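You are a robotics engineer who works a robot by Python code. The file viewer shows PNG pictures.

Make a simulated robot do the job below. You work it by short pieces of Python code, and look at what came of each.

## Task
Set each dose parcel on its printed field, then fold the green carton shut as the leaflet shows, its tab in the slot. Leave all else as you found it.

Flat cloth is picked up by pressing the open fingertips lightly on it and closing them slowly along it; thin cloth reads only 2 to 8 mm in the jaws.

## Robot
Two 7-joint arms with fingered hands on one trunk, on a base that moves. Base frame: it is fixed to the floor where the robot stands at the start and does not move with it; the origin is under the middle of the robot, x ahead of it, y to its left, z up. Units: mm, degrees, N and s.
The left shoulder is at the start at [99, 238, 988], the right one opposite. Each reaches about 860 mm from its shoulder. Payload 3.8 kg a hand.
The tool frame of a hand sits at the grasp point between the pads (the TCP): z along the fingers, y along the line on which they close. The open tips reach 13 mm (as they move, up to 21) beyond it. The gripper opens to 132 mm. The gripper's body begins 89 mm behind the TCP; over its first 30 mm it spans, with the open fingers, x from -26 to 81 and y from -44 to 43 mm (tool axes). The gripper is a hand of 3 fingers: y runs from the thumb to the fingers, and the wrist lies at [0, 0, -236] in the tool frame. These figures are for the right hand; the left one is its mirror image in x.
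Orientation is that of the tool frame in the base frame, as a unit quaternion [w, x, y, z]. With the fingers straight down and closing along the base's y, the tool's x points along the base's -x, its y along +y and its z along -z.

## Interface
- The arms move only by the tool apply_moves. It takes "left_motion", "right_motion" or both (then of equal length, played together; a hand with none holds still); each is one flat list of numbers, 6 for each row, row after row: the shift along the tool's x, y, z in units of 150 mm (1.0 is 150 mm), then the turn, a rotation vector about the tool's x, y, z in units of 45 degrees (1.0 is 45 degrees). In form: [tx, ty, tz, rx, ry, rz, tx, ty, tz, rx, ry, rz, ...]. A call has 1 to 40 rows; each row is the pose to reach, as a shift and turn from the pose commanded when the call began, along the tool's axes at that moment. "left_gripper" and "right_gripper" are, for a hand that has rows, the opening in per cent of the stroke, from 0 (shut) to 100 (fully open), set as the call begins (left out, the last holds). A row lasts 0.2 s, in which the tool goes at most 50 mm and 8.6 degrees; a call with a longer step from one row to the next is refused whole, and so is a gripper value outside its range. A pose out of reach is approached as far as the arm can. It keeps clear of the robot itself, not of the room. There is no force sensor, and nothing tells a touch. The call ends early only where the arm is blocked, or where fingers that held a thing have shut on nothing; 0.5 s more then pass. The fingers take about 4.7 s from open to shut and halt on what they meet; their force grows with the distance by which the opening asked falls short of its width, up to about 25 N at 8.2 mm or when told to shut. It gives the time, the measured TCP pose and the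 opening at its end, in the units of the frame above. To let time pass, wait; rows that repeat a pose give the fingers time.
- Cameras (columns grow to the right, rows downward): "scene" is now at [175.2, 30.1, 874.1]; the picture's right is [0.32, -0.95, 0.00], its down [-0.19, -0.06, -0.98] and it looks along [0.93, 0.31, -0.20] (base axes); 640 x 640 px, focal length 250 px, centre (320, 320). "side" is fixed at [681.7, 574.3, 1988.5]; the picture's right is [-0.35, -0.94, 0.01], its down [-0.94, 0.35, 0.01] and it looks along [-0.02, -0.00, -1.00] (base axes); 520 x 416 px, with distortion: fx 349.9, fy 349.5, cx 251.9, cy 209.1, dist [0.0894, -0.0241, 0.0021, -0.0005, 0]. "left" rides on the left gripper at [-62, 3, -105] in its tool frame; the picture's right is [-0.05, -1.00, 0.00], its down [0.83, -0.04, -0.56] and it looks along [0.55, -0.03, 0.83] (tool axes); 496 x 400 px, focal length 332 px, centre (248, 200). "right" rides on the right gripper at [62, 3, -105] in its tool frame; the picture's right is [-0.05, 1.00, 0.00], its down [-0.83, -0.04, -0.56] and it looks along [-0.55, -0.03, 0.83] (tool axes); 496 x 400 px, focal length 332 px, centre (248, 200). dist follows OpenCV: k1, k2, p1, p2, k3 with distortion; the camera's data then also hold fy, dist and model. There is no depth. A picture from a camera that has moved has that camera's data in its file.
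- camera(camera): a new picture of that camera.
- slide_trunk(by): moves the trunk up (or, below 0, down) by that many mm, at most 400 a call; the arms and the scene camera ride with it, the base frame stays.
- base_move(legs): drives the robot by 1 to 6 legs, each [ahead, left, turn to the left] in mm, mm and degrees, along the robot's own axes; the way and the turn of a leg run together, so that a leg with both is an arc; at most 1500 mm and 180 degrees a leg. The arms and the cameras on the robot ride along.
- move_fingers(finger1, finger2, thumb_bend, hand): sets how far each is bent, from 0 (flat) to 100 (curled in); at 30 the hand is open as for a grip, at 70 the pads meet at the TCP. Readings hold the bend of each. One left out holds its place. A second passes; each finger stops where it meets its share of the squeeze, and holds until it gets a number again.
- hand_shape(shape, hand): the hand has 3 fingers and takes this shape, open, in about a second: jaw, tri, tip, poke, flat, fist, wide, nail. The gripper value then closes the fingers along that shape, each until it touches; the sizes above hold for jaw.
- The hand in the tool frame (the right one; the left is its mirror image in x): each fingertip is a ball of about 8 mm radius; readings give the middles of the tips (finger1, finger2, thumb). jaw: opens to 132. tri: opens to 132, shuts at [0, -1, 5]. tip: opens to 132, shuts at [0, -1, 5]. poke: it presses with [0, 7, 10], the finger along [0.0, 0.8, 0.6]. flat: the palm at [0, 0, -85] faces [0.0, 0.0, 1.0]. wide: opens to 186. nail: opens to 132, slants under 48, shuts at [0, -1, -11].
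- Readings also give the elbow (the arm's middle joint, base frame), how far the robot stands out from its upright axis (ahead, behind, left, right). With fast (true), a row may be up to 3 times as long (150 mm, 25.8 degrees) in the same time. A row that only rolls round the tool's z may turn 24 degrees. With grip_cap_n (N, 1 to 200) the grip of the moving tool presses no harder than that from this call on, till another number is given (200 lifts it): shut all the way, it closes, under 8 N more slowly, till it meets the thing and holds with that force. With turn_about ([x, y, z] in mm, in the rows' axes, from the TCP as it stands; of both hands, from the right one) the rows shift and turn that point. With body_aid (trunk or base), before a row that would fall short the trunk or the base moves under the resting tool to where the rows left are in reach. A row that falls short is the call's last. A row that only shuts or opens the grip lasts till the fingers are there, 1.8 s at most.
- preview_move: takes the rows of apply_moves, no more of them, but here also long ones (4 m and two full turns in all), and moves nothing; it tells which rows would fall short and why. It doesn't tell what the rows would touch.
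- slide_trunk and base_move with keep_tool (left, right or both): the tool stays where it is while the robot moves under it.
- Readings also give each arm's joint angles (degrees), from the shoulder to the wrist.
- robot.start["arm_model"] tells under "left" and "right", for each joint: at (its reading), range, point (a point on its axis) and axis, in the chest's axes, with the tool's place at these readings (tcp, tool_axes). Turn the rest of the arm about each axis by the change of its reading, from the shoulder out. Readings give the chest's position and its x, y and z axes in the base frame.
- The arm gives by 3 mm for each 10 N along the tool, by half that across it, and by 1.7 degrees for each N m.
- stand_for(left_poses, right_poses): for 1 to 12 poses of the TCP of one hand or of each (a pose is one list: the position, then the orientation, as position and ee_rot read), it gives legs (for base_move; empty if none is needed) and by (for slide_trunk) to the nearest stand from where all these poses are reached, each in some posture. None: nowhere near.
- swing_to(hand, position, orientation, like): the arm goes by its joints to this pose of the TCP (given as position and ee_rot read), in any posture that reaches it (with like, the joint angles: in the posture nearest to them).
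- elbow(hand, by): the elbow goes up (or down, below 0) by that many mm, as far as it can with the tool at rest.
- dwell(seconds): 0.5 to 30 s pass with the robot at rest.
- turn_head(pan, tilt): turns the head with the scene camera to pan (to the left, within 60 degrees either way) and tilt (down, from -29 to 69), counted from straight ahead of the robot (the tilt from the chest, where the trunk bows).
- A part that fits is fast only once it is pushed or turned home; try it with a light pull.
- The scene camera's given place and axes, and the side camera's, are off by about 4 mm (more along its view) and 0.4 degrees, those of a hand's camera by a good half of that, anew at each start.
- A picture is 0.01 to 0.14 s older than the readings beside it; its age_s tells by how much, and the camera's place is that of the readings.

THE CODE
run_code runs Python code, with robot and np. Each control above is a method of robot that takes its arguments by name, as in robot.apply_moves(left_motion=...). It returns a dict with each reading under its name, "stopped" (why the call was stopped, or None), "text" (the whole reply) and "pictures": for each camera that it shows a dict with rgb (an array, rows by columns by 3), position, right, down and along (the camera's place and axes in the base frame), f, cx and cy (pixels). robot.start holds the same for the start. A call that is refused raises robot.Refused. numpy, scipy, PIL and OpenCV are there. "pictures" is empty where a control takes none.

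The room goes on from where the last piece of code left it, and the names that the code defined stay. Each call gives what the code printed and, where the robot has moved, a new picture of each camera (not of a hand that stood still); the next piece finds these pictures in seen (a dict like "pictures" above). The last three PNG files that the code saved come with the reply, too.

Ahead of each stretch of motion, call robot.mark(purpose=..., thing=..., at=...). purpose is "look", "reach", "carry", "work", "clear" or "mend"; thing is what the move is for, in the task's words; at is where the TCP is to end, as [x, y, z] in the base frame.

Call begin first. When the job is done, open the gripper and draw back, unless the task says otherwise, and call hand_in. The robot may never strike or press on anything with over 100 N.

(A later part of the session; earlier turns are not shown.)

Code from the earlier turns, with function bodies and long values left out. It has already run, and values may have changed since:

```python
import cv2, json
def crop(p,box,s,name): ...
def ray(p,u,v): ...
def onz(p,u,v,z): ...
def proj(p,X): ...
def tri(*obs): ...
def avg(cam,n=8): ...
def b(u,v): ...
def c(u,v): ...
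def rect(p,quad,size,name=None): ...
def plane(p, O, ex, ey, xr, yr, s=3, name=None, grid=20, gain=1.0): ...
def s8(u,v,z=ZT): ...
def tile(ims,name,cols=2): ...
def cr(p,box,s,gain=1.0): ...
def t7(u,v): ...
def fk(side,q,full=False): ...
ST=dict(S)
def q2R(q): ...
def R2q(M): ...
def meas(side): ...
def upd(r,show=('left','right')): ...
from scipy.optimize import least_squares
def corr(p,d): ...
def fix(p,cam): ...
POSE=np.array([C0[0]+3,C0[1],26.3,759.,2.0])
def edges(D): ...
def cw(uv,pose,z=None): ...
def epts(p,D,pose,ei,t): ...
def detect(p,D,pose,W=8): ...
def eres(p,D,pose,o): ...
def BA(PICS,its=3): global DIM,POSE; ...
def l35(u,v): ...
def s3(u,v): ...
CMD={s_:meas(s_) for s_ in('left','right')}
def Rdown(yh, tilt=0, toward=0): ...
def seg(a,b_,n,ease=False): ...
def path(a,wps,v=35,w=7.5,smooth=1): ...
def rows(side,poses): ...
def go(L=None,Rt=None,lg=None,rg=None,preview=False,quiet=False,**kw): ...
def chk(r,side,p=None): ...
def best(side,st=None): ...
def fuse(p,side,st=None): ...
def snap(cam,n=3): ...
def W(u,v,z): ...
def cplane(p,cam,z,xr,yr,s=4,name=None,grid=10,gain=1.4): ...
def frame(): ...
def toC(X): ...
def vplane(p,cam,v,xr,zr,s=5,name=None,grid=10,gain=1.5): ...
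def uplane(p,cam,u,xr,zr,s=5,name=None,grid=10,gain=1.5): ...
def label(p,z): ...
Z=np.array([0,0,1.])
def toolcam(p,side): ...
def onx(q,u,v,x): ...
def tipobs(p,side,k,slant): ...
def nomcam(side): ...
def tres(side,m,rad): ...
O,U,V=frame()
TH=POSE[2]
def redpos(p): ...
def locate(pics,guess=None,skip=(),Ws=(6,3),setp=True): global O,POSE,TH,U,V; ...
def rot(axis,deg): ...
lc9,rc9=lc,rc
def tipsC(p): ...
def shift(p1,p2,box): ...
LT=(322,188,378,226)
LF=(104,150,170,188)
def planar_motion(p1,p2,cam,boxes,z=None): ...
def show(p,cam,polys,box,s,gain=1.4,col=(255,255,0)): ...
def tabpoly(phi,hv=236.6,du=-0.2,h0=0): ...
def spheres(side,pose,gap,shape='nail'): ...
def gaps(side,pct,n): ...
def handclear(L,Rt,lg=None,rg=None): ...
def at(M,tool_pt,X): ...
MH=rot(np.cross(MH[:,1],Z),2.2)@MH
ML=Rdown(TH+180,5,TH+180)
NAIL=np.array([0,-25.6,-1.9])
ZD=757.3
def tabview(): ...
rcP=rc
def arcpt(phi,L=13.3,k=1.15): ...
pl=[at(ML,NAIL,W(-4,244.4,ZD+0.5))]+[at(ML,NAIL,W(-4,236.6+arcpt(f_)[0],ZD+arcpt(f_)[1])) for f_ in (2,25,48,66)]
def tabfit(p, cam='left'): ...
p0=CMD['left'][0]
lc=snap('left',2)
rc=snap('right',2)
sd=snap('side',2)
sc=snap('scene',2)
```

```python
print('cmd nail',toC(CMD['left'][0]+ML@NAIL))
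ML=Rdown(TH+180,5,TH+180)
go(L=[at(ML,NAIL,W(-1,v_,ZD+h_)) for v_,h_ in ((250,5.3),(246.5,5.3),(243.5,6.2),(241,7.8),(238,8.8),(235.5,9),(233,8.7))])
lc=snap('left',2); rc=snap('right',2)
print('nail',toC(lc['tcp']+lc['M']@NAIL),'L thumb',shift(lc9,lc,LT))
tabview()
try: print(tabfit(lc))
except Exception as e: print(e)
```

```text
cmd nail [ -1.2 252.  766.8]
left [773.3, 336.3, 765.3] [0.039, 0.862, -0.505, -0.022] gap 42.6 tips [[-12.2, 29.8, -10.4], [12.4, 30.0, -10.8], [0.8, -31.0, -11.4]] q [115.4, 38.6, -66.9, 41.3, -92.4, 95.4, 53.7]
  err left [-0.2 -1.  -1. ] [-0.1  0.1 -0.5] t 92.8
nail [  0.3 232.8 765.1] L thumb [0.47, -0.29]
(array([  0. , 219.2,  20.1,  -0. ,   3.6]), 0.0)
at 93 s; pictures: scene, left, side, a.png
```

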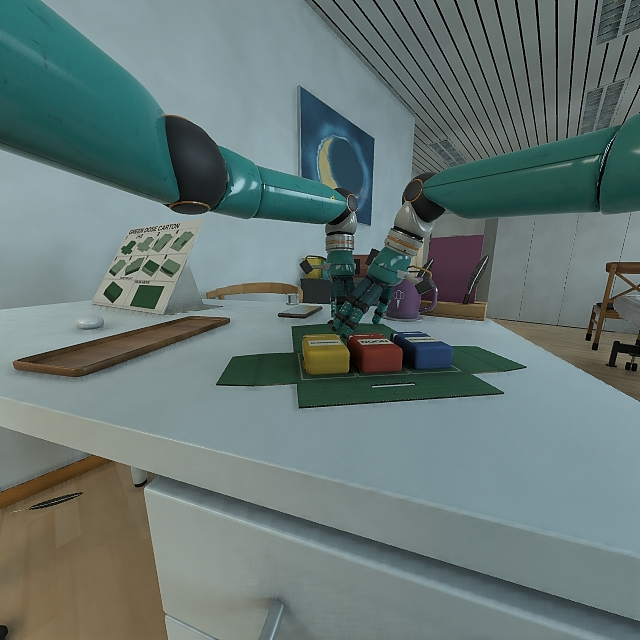

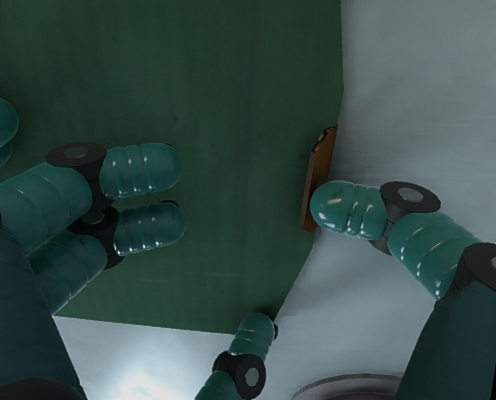

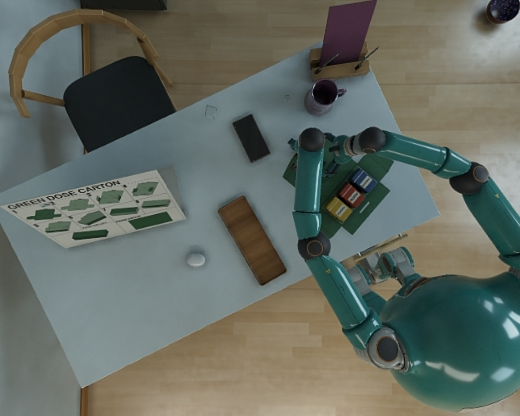

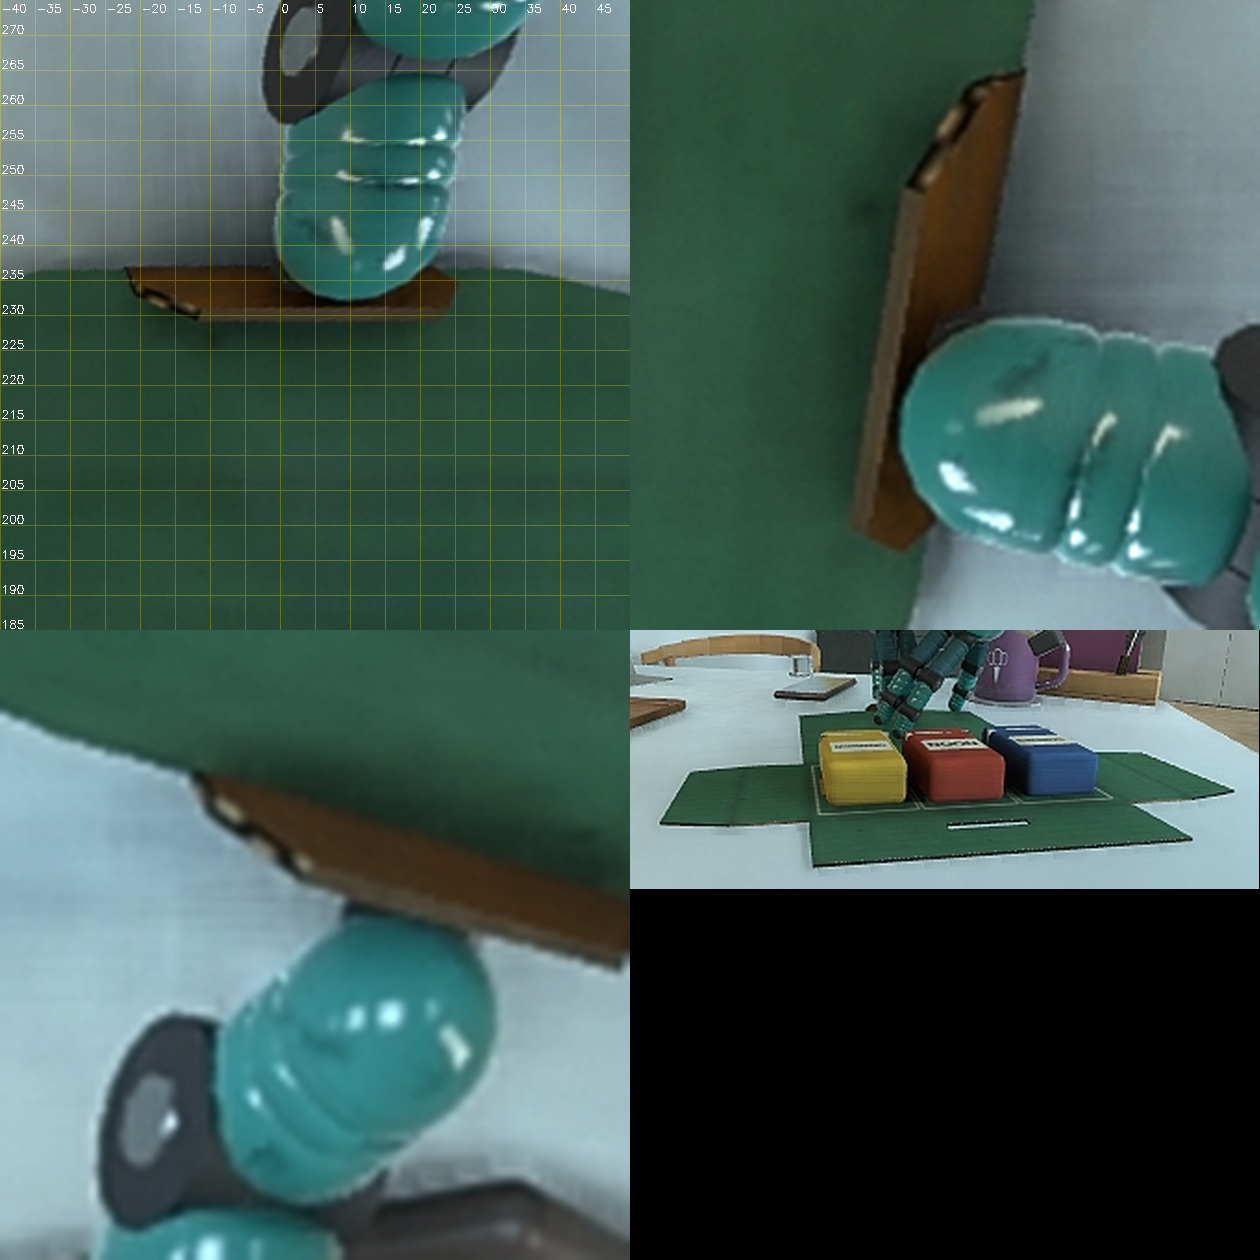

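```python
robot.mark(purpose='clear',thing='carton tab',at=list(at(ML,NAIL,W(-8,246,ZD+30))[0]))
go(L=[at(ML,NAIL,W(u_,v_,ZD+h_)) for u_,v_,h_ in ((-1,238,9),(-1,244,11),(-3,246,19),(-8,246,30))])
lc=snap('left',3); rc=snap('right',2)
tile([cplane(lc,'left',POSE[3]-2,(-40,50),(215,255),14,grid=5),cplane(lc,'left',POSE[3]+11,(-40,50),(215,255),14,grid=5)],'a.png',1)
```

```text
left [781.9, 349.1, 785.4] [0.039, 0.862, -0.505, -0.022] gap 42.4 tips [[-12.2, 29.8, -10.4], [12.4, 30.0, -10.8], [0.8, -31.0, -11.4]] q [118.0, 37.7, -67.1, 35.5, -92.3, 97.3, 49.7]
  err left [ 0.6 -0.7 -2.2] [-0.1  0.1 -0.5] t 94.0
at 94 s; pictures: scene, left, side, a.png
```

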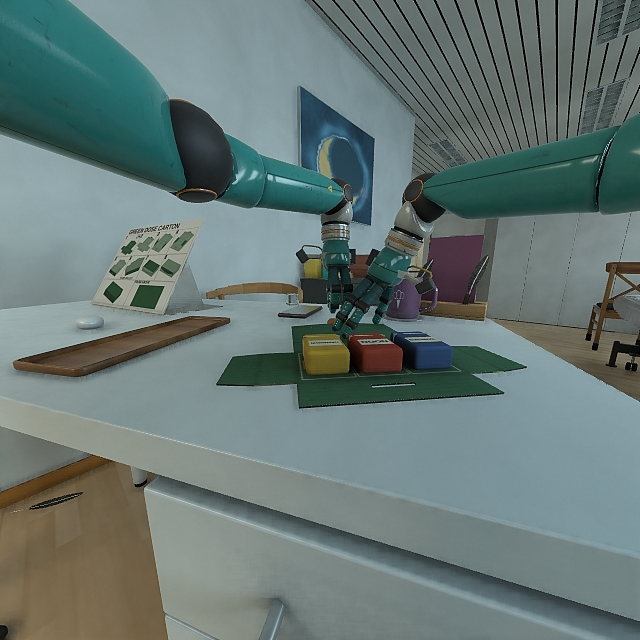

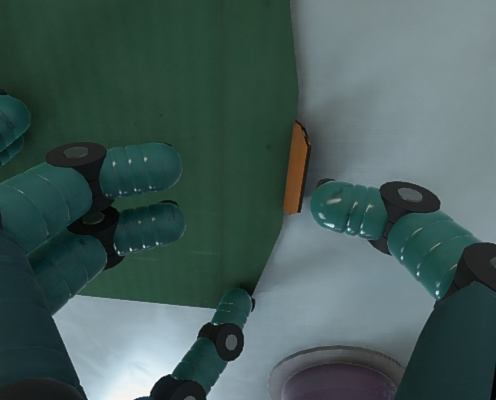

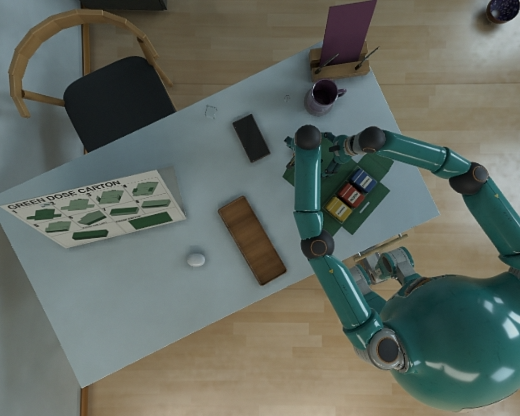

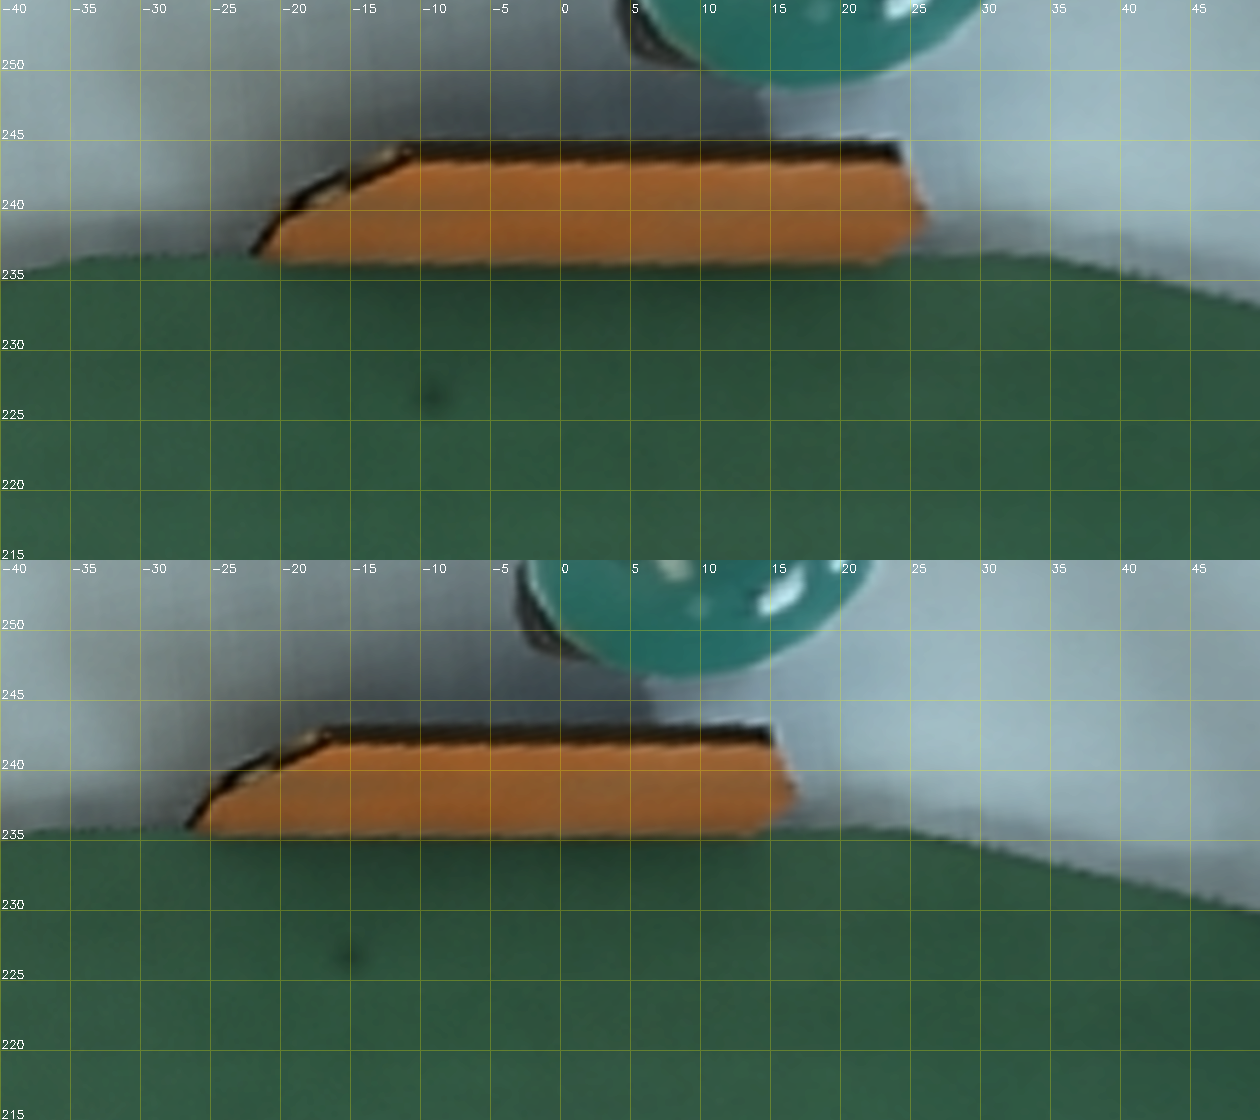

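```python
lcP=lc; lc=snap('left',1); print(shift(lcP,lc,(280,115,315,160)))
pl=[at(ML,NAIL,W(u_,v_,ZD+h_)) for u_,v_,h_ in ((-4,248,18),(-1,248,9),(-1,245,7.5),(-1,239,9),(-1,234,9),(-1,230,7),(-1,228,4.2),(-1,228,3.4))]
handclear(pl,None)
```

```text
[-0.02, 0.0]
0:25(f2pT/f2p) z17,-5 1:26(f2pT/f2p) z8,-5 2:23(f2pT/f2p) z7,-5 3:17(f2pT/f2p) z8,-5 4:12(f2pT/f2p) z8,-5 5:9(f2pT/f2p) z6,-5 6:7(f2pT/f2pT) z3,-5 7:7(f2pT/f2pT) z2,-5
at 94 s; pictures: none, as the robot has not moved
```

```python
robot.mark(purpose='work',thing='carton tab',at=list(pl[-1][0]))
go(L=pl)
lc=snap('left',1); rc=snap('right',1)
print('nail',toC(lc['tcp']+lc['M']@NAIL),'L thumb',shift(lc9,lc,LT))
tile([cplane(lc,'left',POSE[3]+2,(-40,50),(210,255),14,grid=5),cr(rc,(150,205,260,275),8,1.3)],'a.png',1)
```

```text
left [770.4, 333.0, 759.6] [0.038, 0.862, -0.505, -0.021] gap 42.9 tips [[-12.2, 29.8, -10.4], [12.4, 30.0, -10.8], [0.2, -30.9, -13.1]] q [114.4, 39.5, -67.0, 44.2, -92.3, 94.8, 55.5]
  err left [ 1.3 -1.8 -1.4] [-0.1 -0.1 -0.5] t 95.8
nail [  0.7 228.  759. ] L thumb [2.13, 1.25]
at 96 s; pictures: scene, left, side, a.png
```

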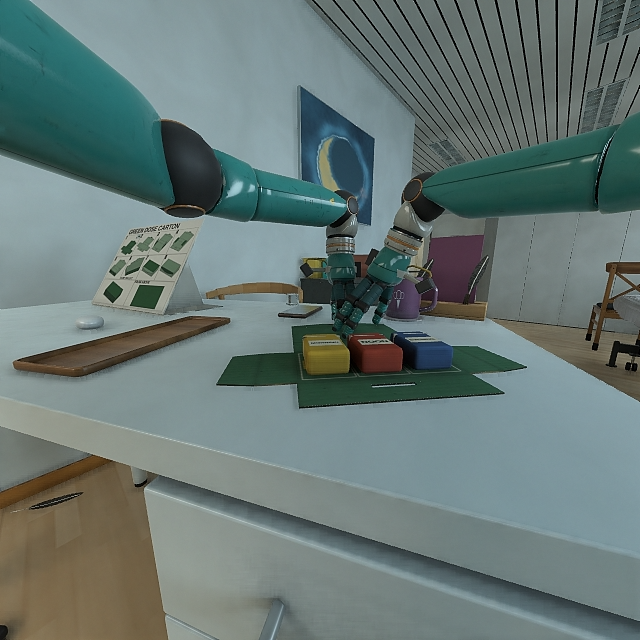

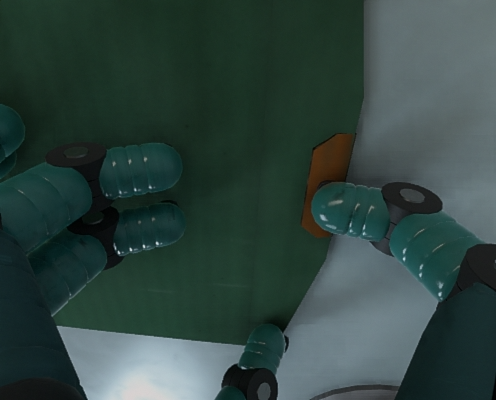

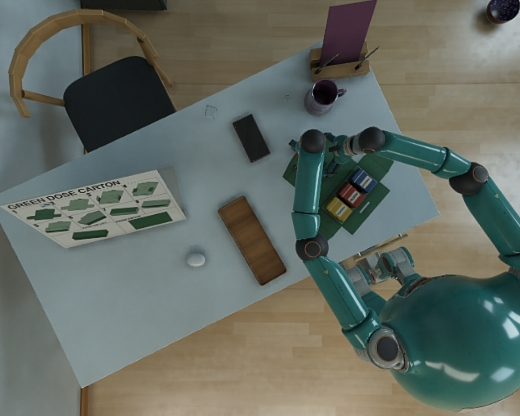

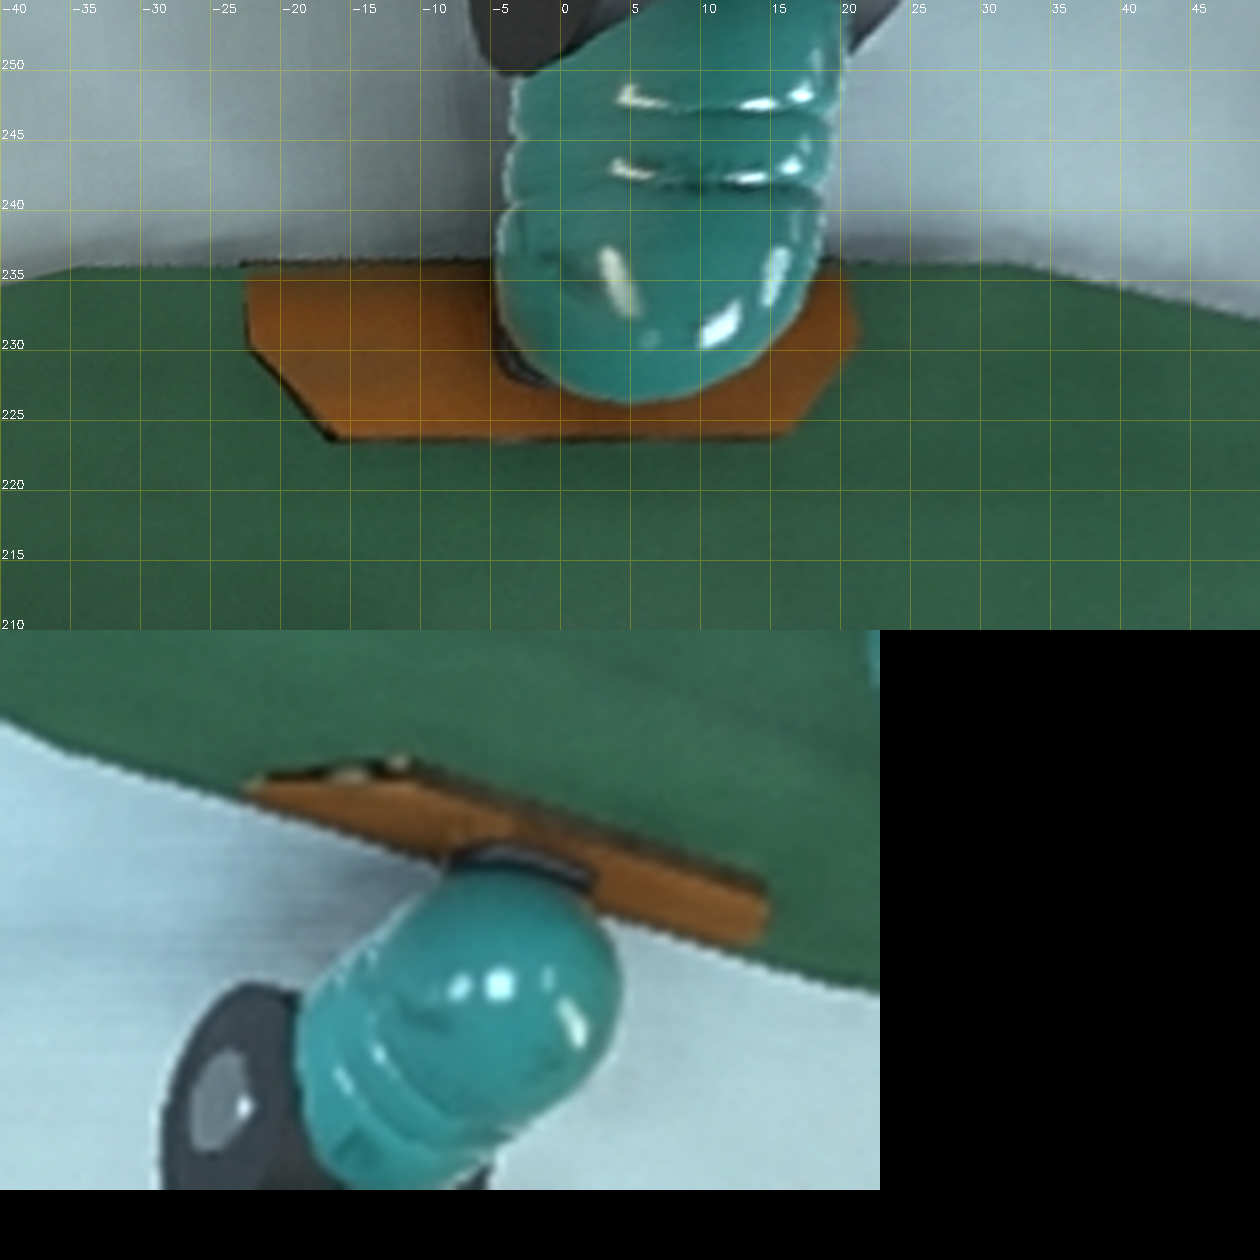

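```python
robot.mark(purpose='clear',thing='carton tab',at=list(at(ML,NAIL,W(-1,246,ZD+12))[0]))
go(L=[at(ML,NAIL,W(u_,v_,ZD+h_)) for u_,v_,h_ in ((-1,230.5,7),(-1,235,9.5),(-1,241,10.5),(-1,246,12))])
lc=snap('left',2); rc=snap('right',1)
tile([cplane(lc,'left',POSE[3]-2,(-40,50),(215,255),14,grid=5),cplane(lc,'left',POSE[3]+11,(-40,50),(215,255),14,grid=5)],'a.png',1)
```

```text
left [784.5, 344.3, 767.6] [0.04, 0.861, -0.506, -0.022] gap 42.5 tips [[-12.2, 29.8, -10.4], [12.4, 30.0, -10.8], [-0.2, -31.2, -11.6]] q [116.9, 35.6, -67.5, 32.8, -92.6, 95.5, 48.6]
  err left [-0.3  0.6 -2. ] [-0.2  0.1 -0.6] t 96.9
at 97 s; pictures: scene, left, side, a.png
```

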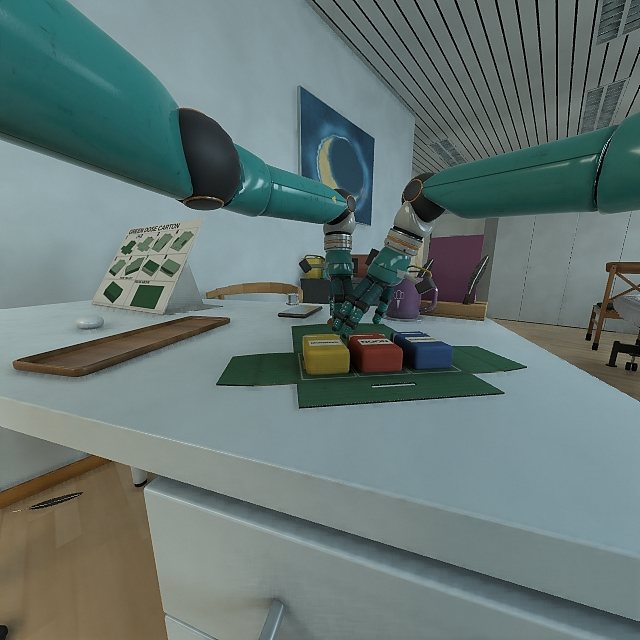

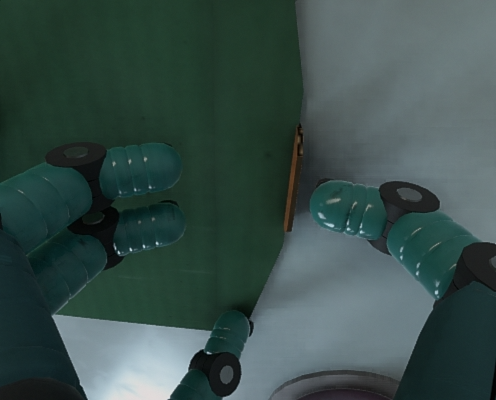

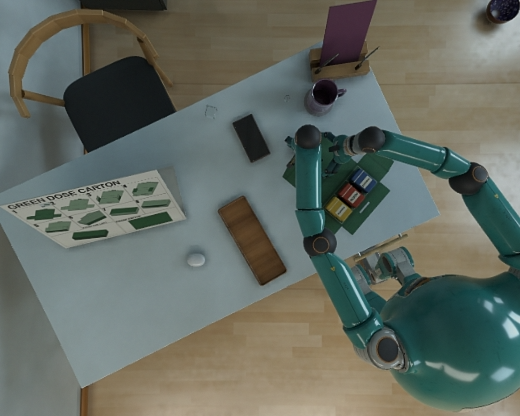

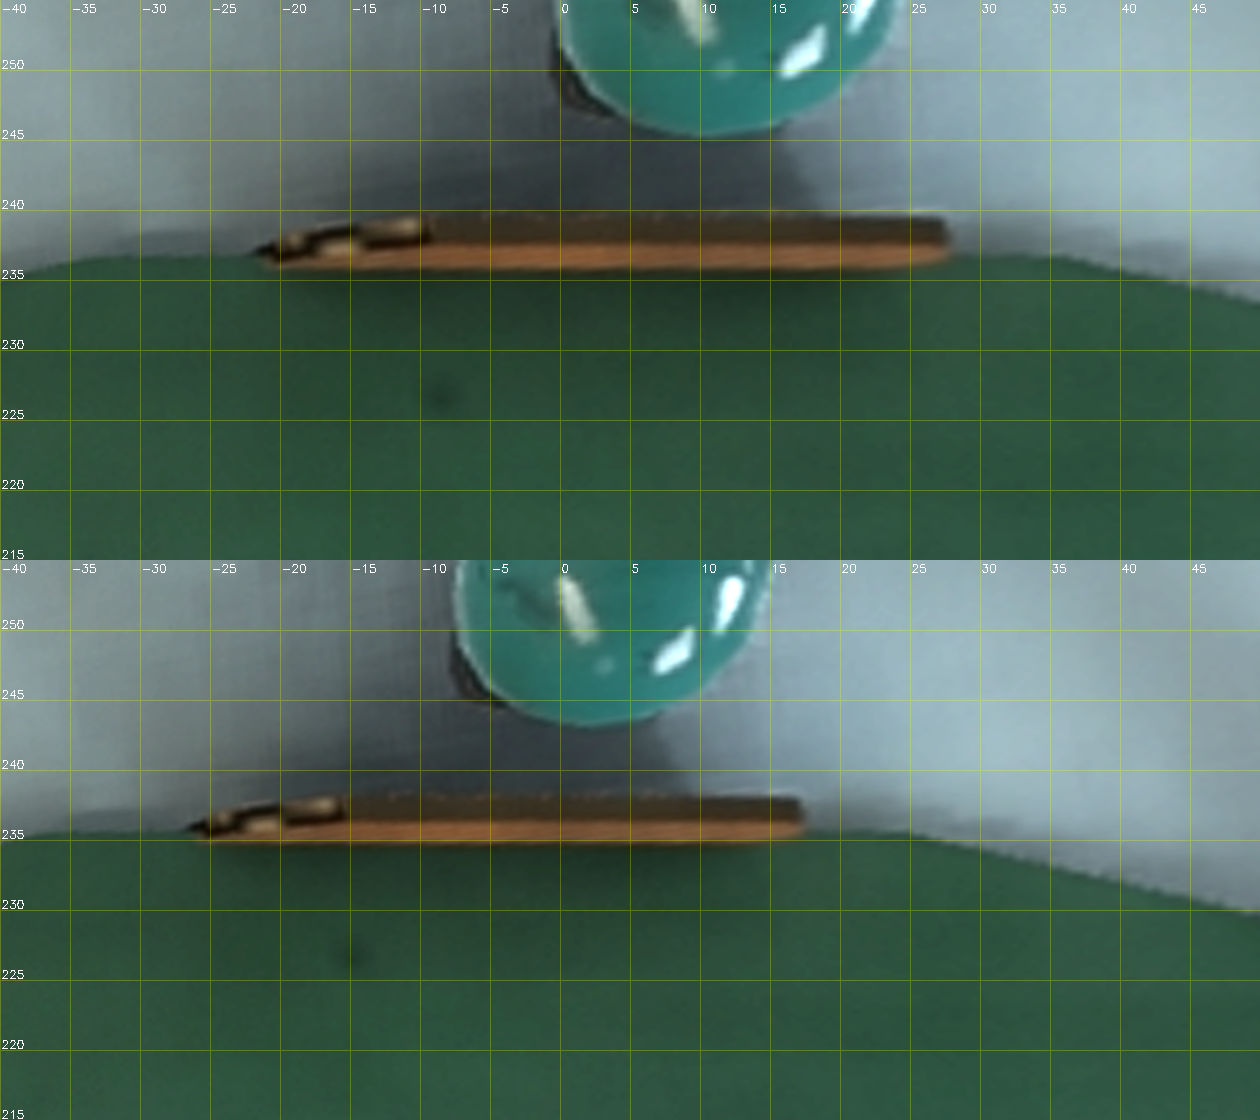

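```python
FN=np.array([0,27,-1.4])
MF=Rdown(TH+90,8,TH-90)
pL=CMD['left'][0]; pR=CMD['right'][0]
MH2=Rdown(TH+140); h2=W(98,-22,767.5)
pl=path(CMD['left'],[(pL+25*Z-10*U,ML,14),(*at(MF,FN,W(-192,8,ZD+35)),24),(*at(MF,FN,W(-192,0,ZD+8)),14),(*at(MF,FN,W(-192,0,ZD-1.5)),3.5)])
pr=[CMD['right']]*2+path(CMD['right'],[(pR+12*Z,MH,12),(pR+55*Z+10*U,MH,22),(h2+55*Z,MH2,25),(h2+14*Z,MH2,20),(h2,MH2,5)])
handclear(pl,pr); go(L=pl,Rt=pr,preview=True)
```

```text
0:24(f2pT/f2p) z24,-5 1:24(f2pT/f2p) z33,-5 2:19(f2pT/f2pT) z37,8 3:12(f2mT/f2d) z37,22 4:19(f2d/f2dT) z38,36 5:39(f2dT/f2dT) z38,47 6:61(f2dT/f2dT) z38,51 7:79(thdT/f2dT) z37,50 8:90(thmT/f2dT) z37,50 9:102(thm/f2dT) z36,50 10:115(thpT/f2mT) z36,50 11:127(thpT/f2mT) z35,50 12:140(thpT/f2mT) z35,51 13:150(thpT/f2m) z34,47 14:153(thpT/f2m) z32,37 15:154(thpT/f2pT) z25,23 16:153(thpT/f2pT) z16,12 17:152(thpT/f2pT) z9,5 18:152(thpT/f2pT) z4,0 19:152(thpT/f2pT) z1,-4 20:152(thpT/f2pT) z-2,-4
21 rows: every row is in reach
left fingertips at the last pose, as now bent (base frame): [[508.0, 410.0, 764.0], [487.0, 398.0, 765.0], [527.0, 352.0, 773.0]]
right fingertips at the last pose, as now bent (base frame): [[554.0, 138.0, 762.0], [558.0, 162.0, 761.0], [693.0, 125.0, 763.0]]
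at 97 s; pictures: scene, side
```

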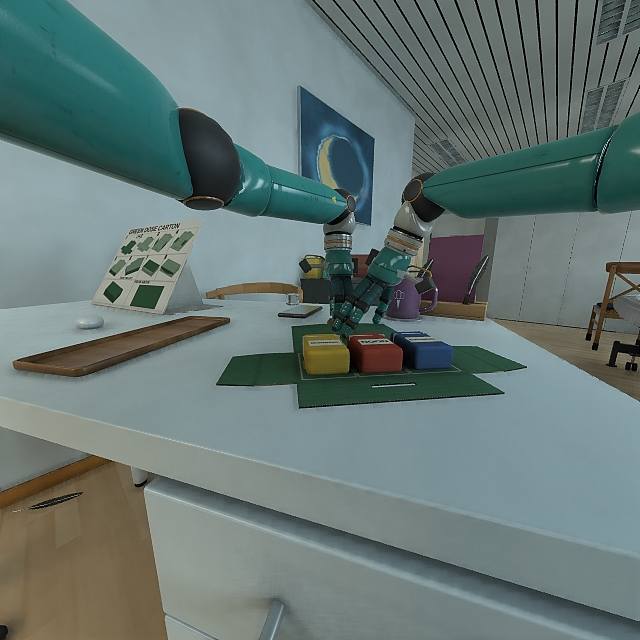

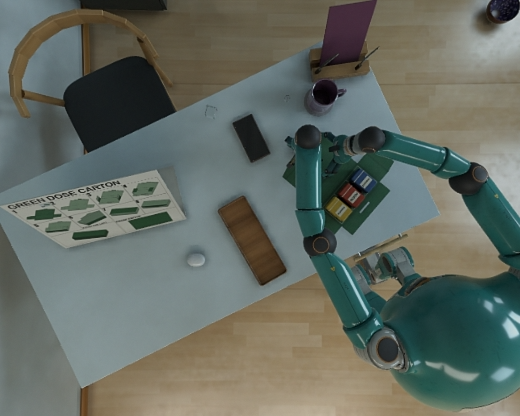

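```python
robot.mark(purpose='reach',thing='carton left side wall',at=list(pl[-1][0]))
go(L=pl,Rt=pr)
lc=snap('left',2); rc=snap('right',2); sc=snap('scene',3); LF2=(122,207,176,243)
print('nail',toC(lc['tcp']+lc['M']@FN),'fingers',shift(lc9,lc,LF),shift(lc9,lc,LF2),'holder',toC(rc['tcp']),ST['chest position'])
tile([cplane(lc,'left',POSE[3]-1,(-215,-125),(-45,45),7,grid=5),vplane(sc,'scene',-12,(-230,-120),(-20,60),6)],'a.png')
```

```text
left [512.8, 376.6, 758.6] [0.015, -0.255, 0.964, -0.068] gap 43.0 tips [[-11.5, 28.0, -11.0], [11.4, 29.3, -11.4], [-0.2, -31.2, -11.6]] q [92.8, 86.6, -57.9, 131.5, -89.1, 78.6, 4.7]
right [624.6, 136.2, 772.4] [0.0, -0.641, 0.767, 0.001] gap 121.6 tips [[12.7, 67.8, 4.3], [-11.3, 69.2, 5.0], [-0.4, -70.0, 3.9]] q [113.4, 43.9, -68.1, 94.6, 87.8, -94.4, -90.8]
  err left [ 0.7 -0.3  0.4] [-0.1  0.3 -0.1] t 101.6
  err right [ 1.2 -1.4  4.9] [0.1 0.1 0. ] t 101.6
nail [-190.4    0.8  756.2] fingers [-5.74, -5.57] [-12.85, 5.21] holder [ 99.2 -21.6 772.3] [159.8, 139.2, 998.1]
at 102 s; pictures: scene, right, left, side, a.png
```

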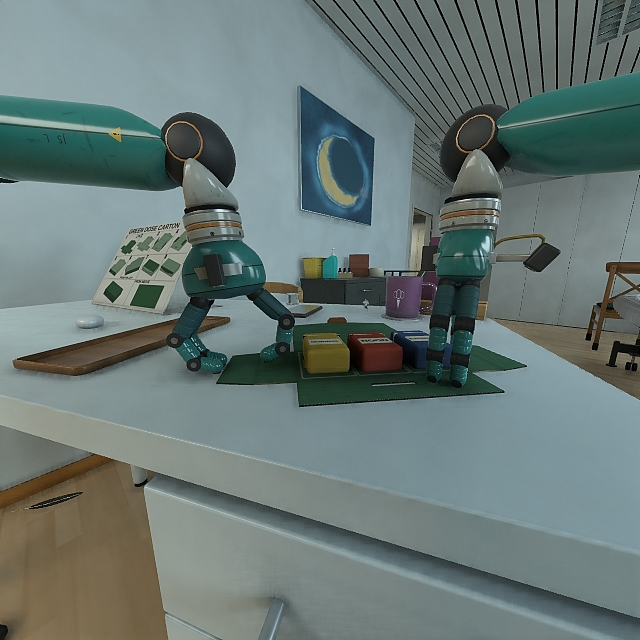

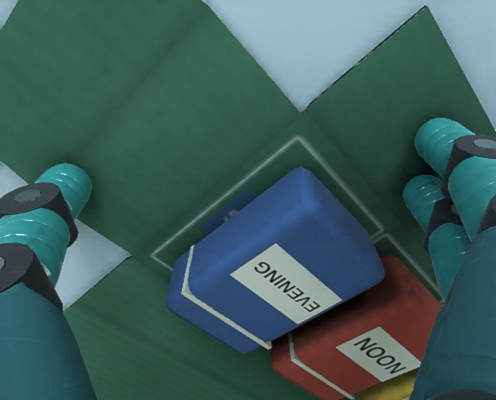

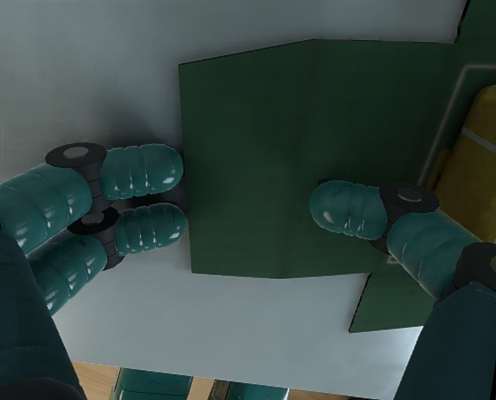

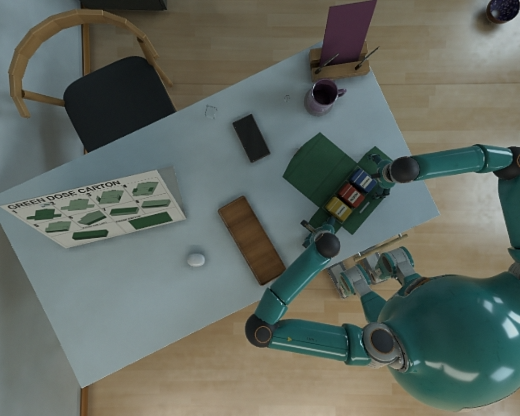

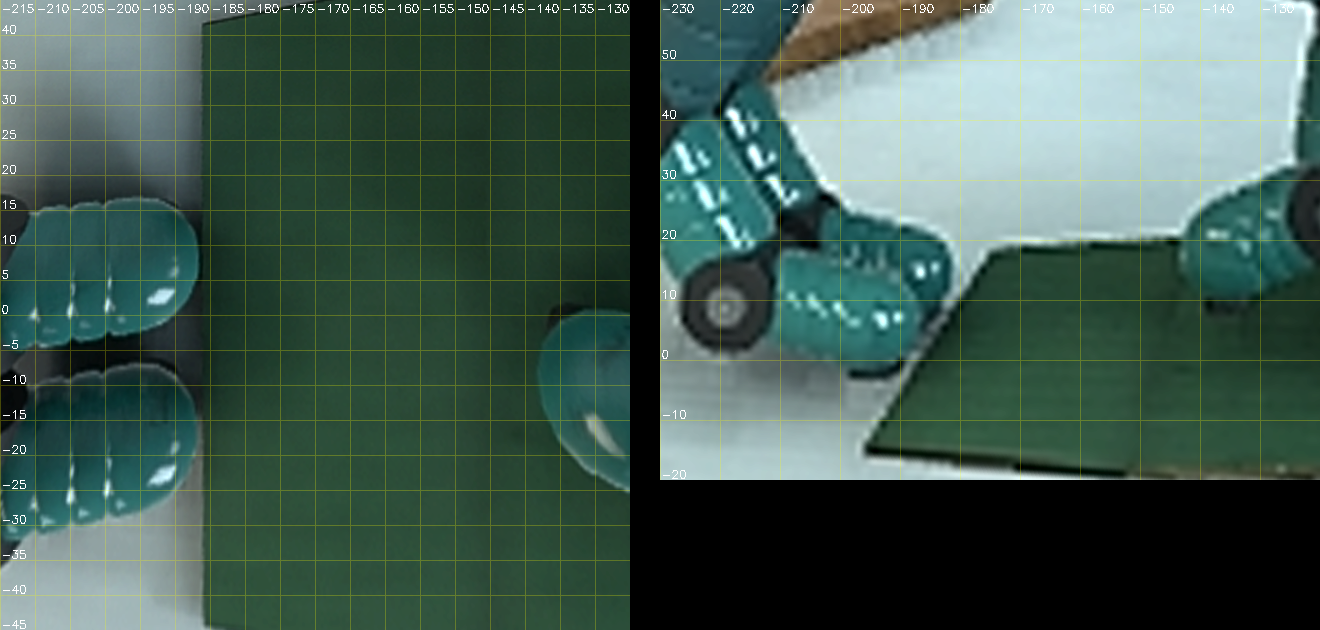

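```python
robot.mark(purpose='work',thing='carton left side wall',at=list(at(MF,FN,W(-90,0,ZD+35))[0]))
pl=[at(MF,FN,W(u_,0,ZD+h_)) for u_,h_ in ((-188.5,-1.5),(-185.5,-1.5),(-183.2,-1.0))]
pl+=[at(MF,FN,W(-146.3-arcpt(f_,40.2,0.72)[0],0,ZD+arcpt(f_,40.2,0.72)[1])) for f_ in (1,8,18,30,42,52)]
go(L=pl)
lc=snap('left',1); sc=snap('scene',1)
print('nail',toC(lc['tcp']+lc['M']@FN))
vplane(sc,'scene',-45,(-230,-60),(-20,100),7,'a.png')
```

```text
left [523.1, 357.2, 791.0] [0.014, -0.255, 0.964, -0.07] gap 39.6 tips [[-12.6, 26.8, -11.4], [12.3, 27.4, -11.3], [-0.2, -30.2, -11.2]] q [97.7, 82.8, -55.8, 129.5, -85.4, 83.7, 7.0]
  err left [ 0.  -0.5  0.7] [-0.4  0.3 -0.1] t 104.0
nail [-168.7   -0.1  788. ]
at 104 s; pictures: scene, left, side, a.png
```

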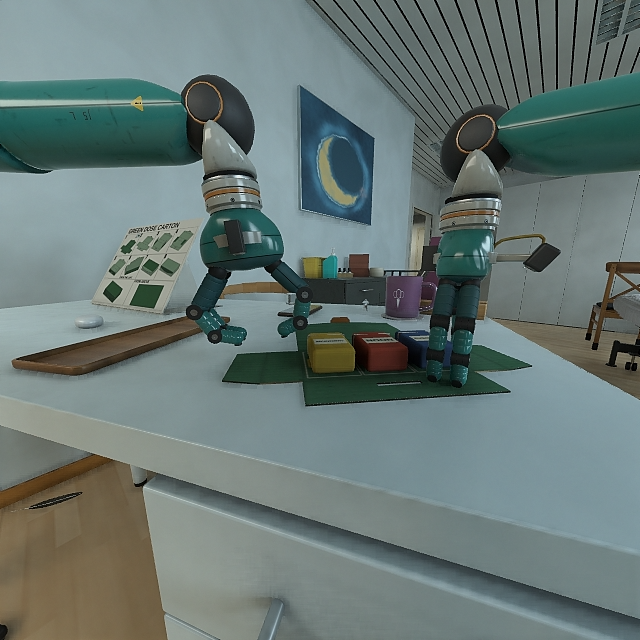

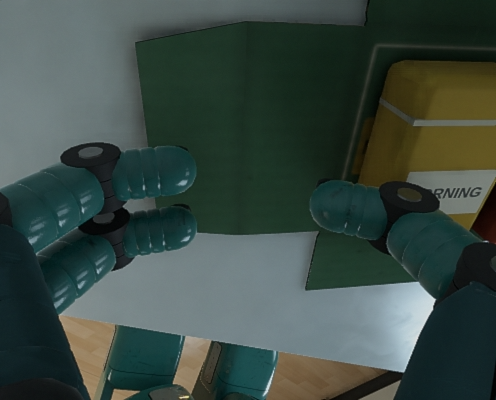

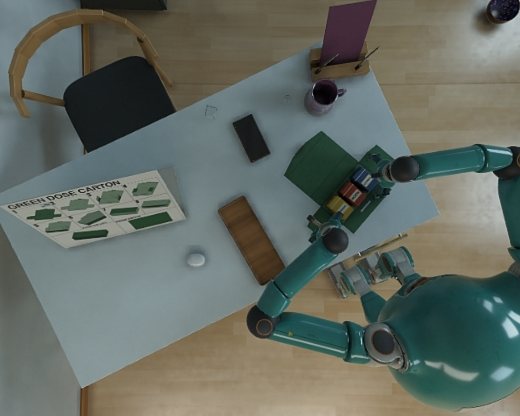

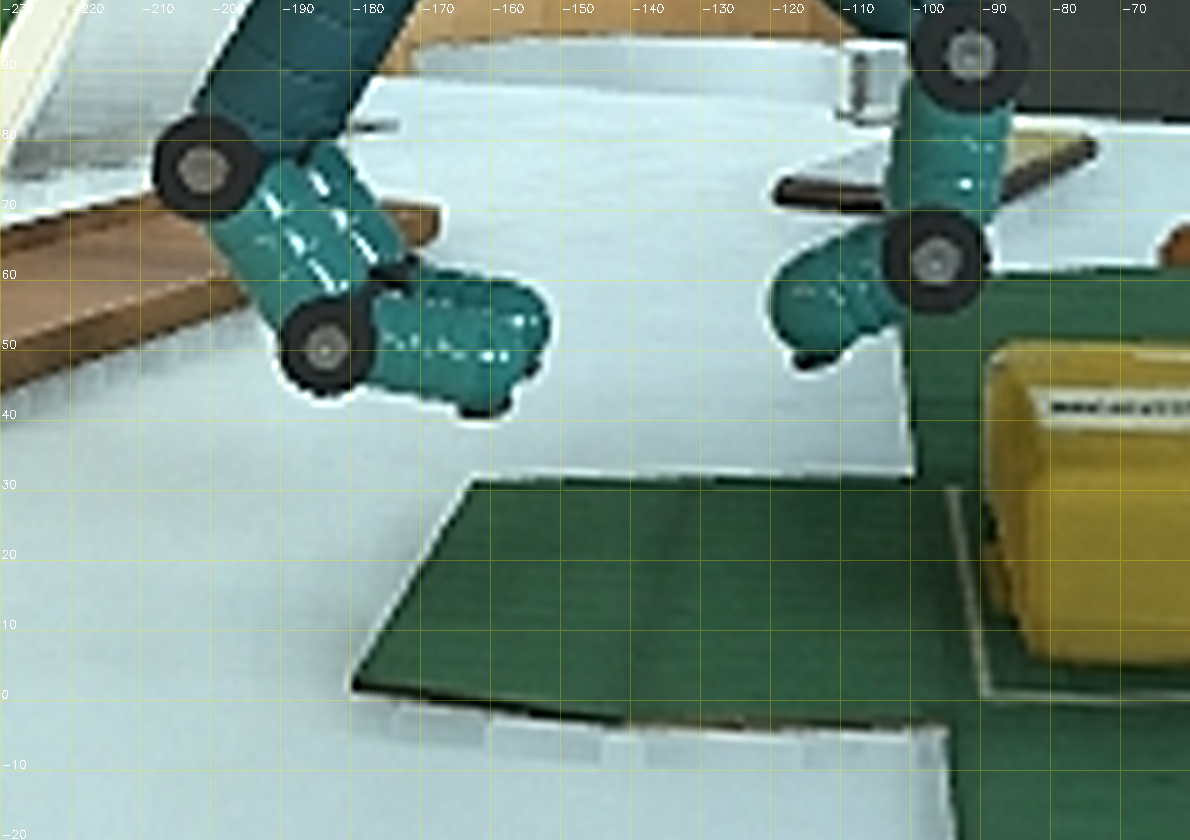

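```python
sd=snap('side',2); sc=snap('scene',2); rcP=rc; rc=snap('right',2)
locate([('side',sd),('scene',sc)],POSE+np.r_[6*U[:2],0,0,0],skip=(7,9,11)); print(ST['right_position'],ST['right_fingertips'])
FN=np.array([0,28.5,-1.4]); MF=Rdown(TH+90,6,TH-90)
robot.mark(purpose='mend',thing='carton left side wall',at=list(at(MF,FN,W(-192,0,ZD))[0]))
go(L=path(CMD['left'],[(*at(MF,FN,W(-193,0,ZD+12)),11),(*at(MF,FN,W(-192,0,ZD)),4)]),Rt=[(CMD['right'][0]-2*Z,CMD['right'][1])],lg=34.5,grip_cap_n=5)
lc=snap('left',2); sc=snap('scene',3)
print('nail',toC(lc['tcp']+lc['M']@FN))
tile([cplane(lc,'left',POSE[3]+1,(-215,-125),(-45,45),7,grid=5),vplane(sc,'scene',-12,(-230,-120),(-20,60),6)],'a.png')
```

```text
pose [596.62, 227.69, 29.58] n [161, 152] rms 0.17
[625.4, 137.0, 772.2] [[12.2, 68.8, 5.0], [-11.3, 69.2, 5.0], [-0.6, -71.6, 4.0]]
left [517.7, 369.8, 758.5] [0.013, -0.255, 0.965, -0.052] gap 43.5 tips [[-11.7, 30.7, -10.5], [12.0, 29.6, -10.8], [-0.3, -32.8, -11.6]] q [93.8, 83.2, -57.7, 130.3, -89.9, 82.2, 6.6]
right [625.8, 137.1, 772.0] [0.0, -0.641, 0.768, 0.002] gap 121.4 tips [[12.2, 68.8, 5.0], [-11.3, 69.2, 5.0], [-0.6, -71.6, 4.0]] q [113.3, 43.9, -68.1, 94.4, 87.8, -94.4, -91.0]
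  err left [ 1.8 -0.1 -0.4] [-0.2 -0.   0. ] t 105.9
  err right [ 2.4 -0.5  6.5] [ 0.2  0.1 -0. ] t 105.9
nail [-190.7    1.3  757.2]
at 106 s; pictures: scene, left, side, a.png
```

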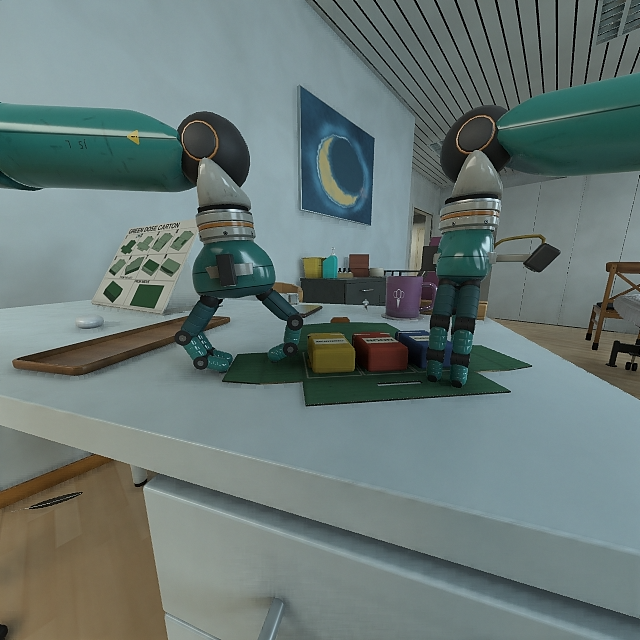

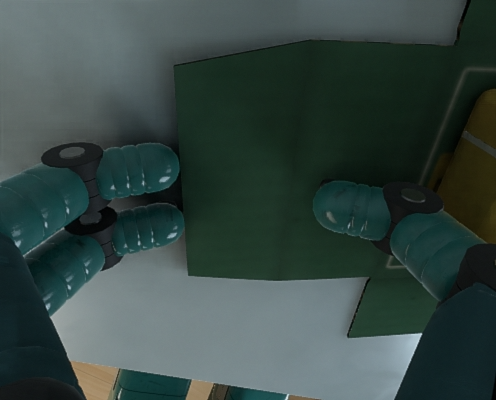

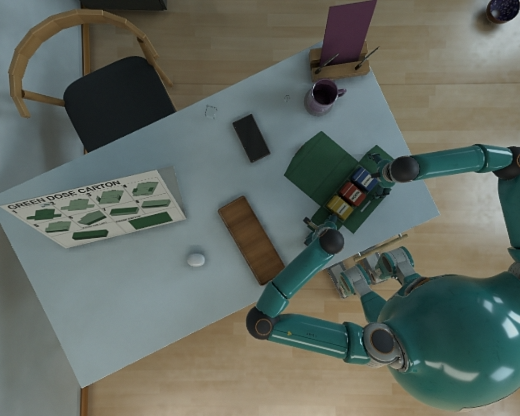

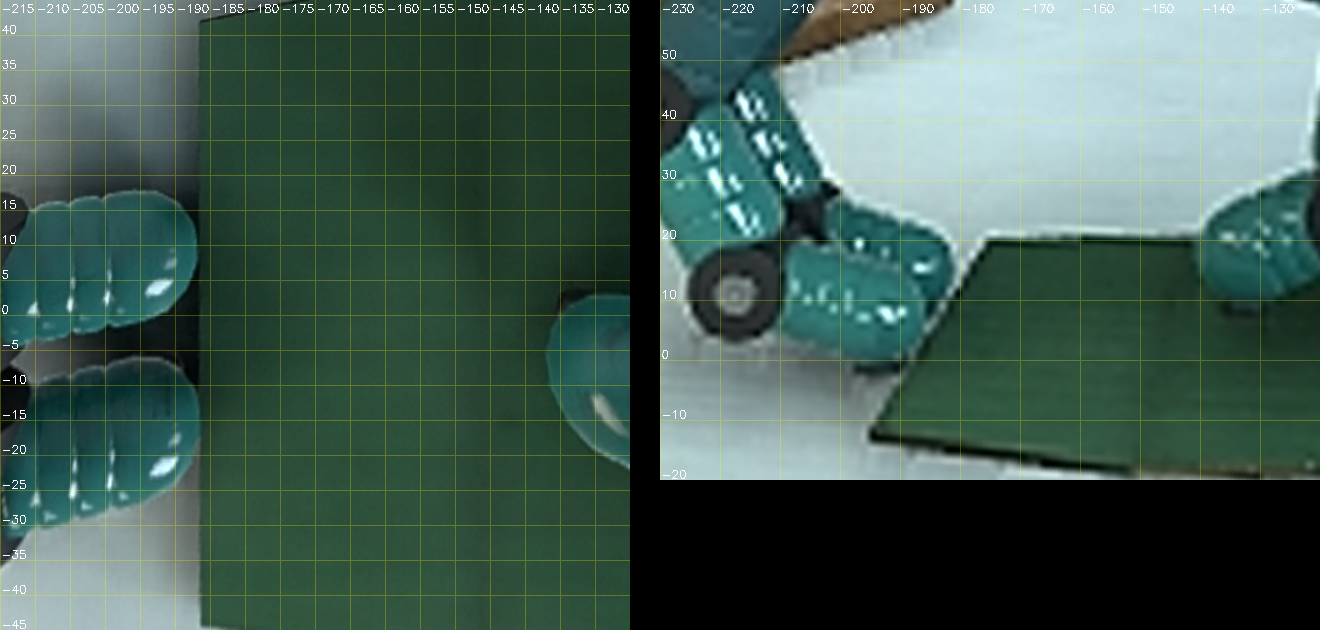

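```python
def sp(f_):
    r_=40.2-(2.5+0.05*f_); return -147.8-r_*np.cos(np.radians(f_)),-2.0+r_*np.sin(np.radians(f_))
pl=[at(MF,FN,W(-189,0,ZD))]+[at(MF,FN,W(sp(f_)[0],0,ZD+sp(f_)[1])) for f_ in (3.5,7,14,24,36,48)]
go(L=pl)
lc=snap('left',1); sc=snap('scene',1)
print('nail',toC(lc['tcp']+lc['M']@FN))
vplane(sc,'scene',-45,(-230,-60),(-20,100),7,'a.png')
```

```text
left [525.3, 356.0, 785.4] [0.012, -0.255, 0.966, -0.045] gap 49.0 tips [[-12.4, 32.5, -11.3], [12.2, 34.1, -10.3], [-0.1, -31.1, -12.1]] q [98.6, 79.9, -57.9, 128.3, -87.2, 86.1, 8.5]
  err left [-0.8  4.   2.3] [ 0.6  0.3 -0. ] t 107.8
nail [-175.2    0.2  783.4]
at 108 s; pictures: scene, left, side, a.png
```

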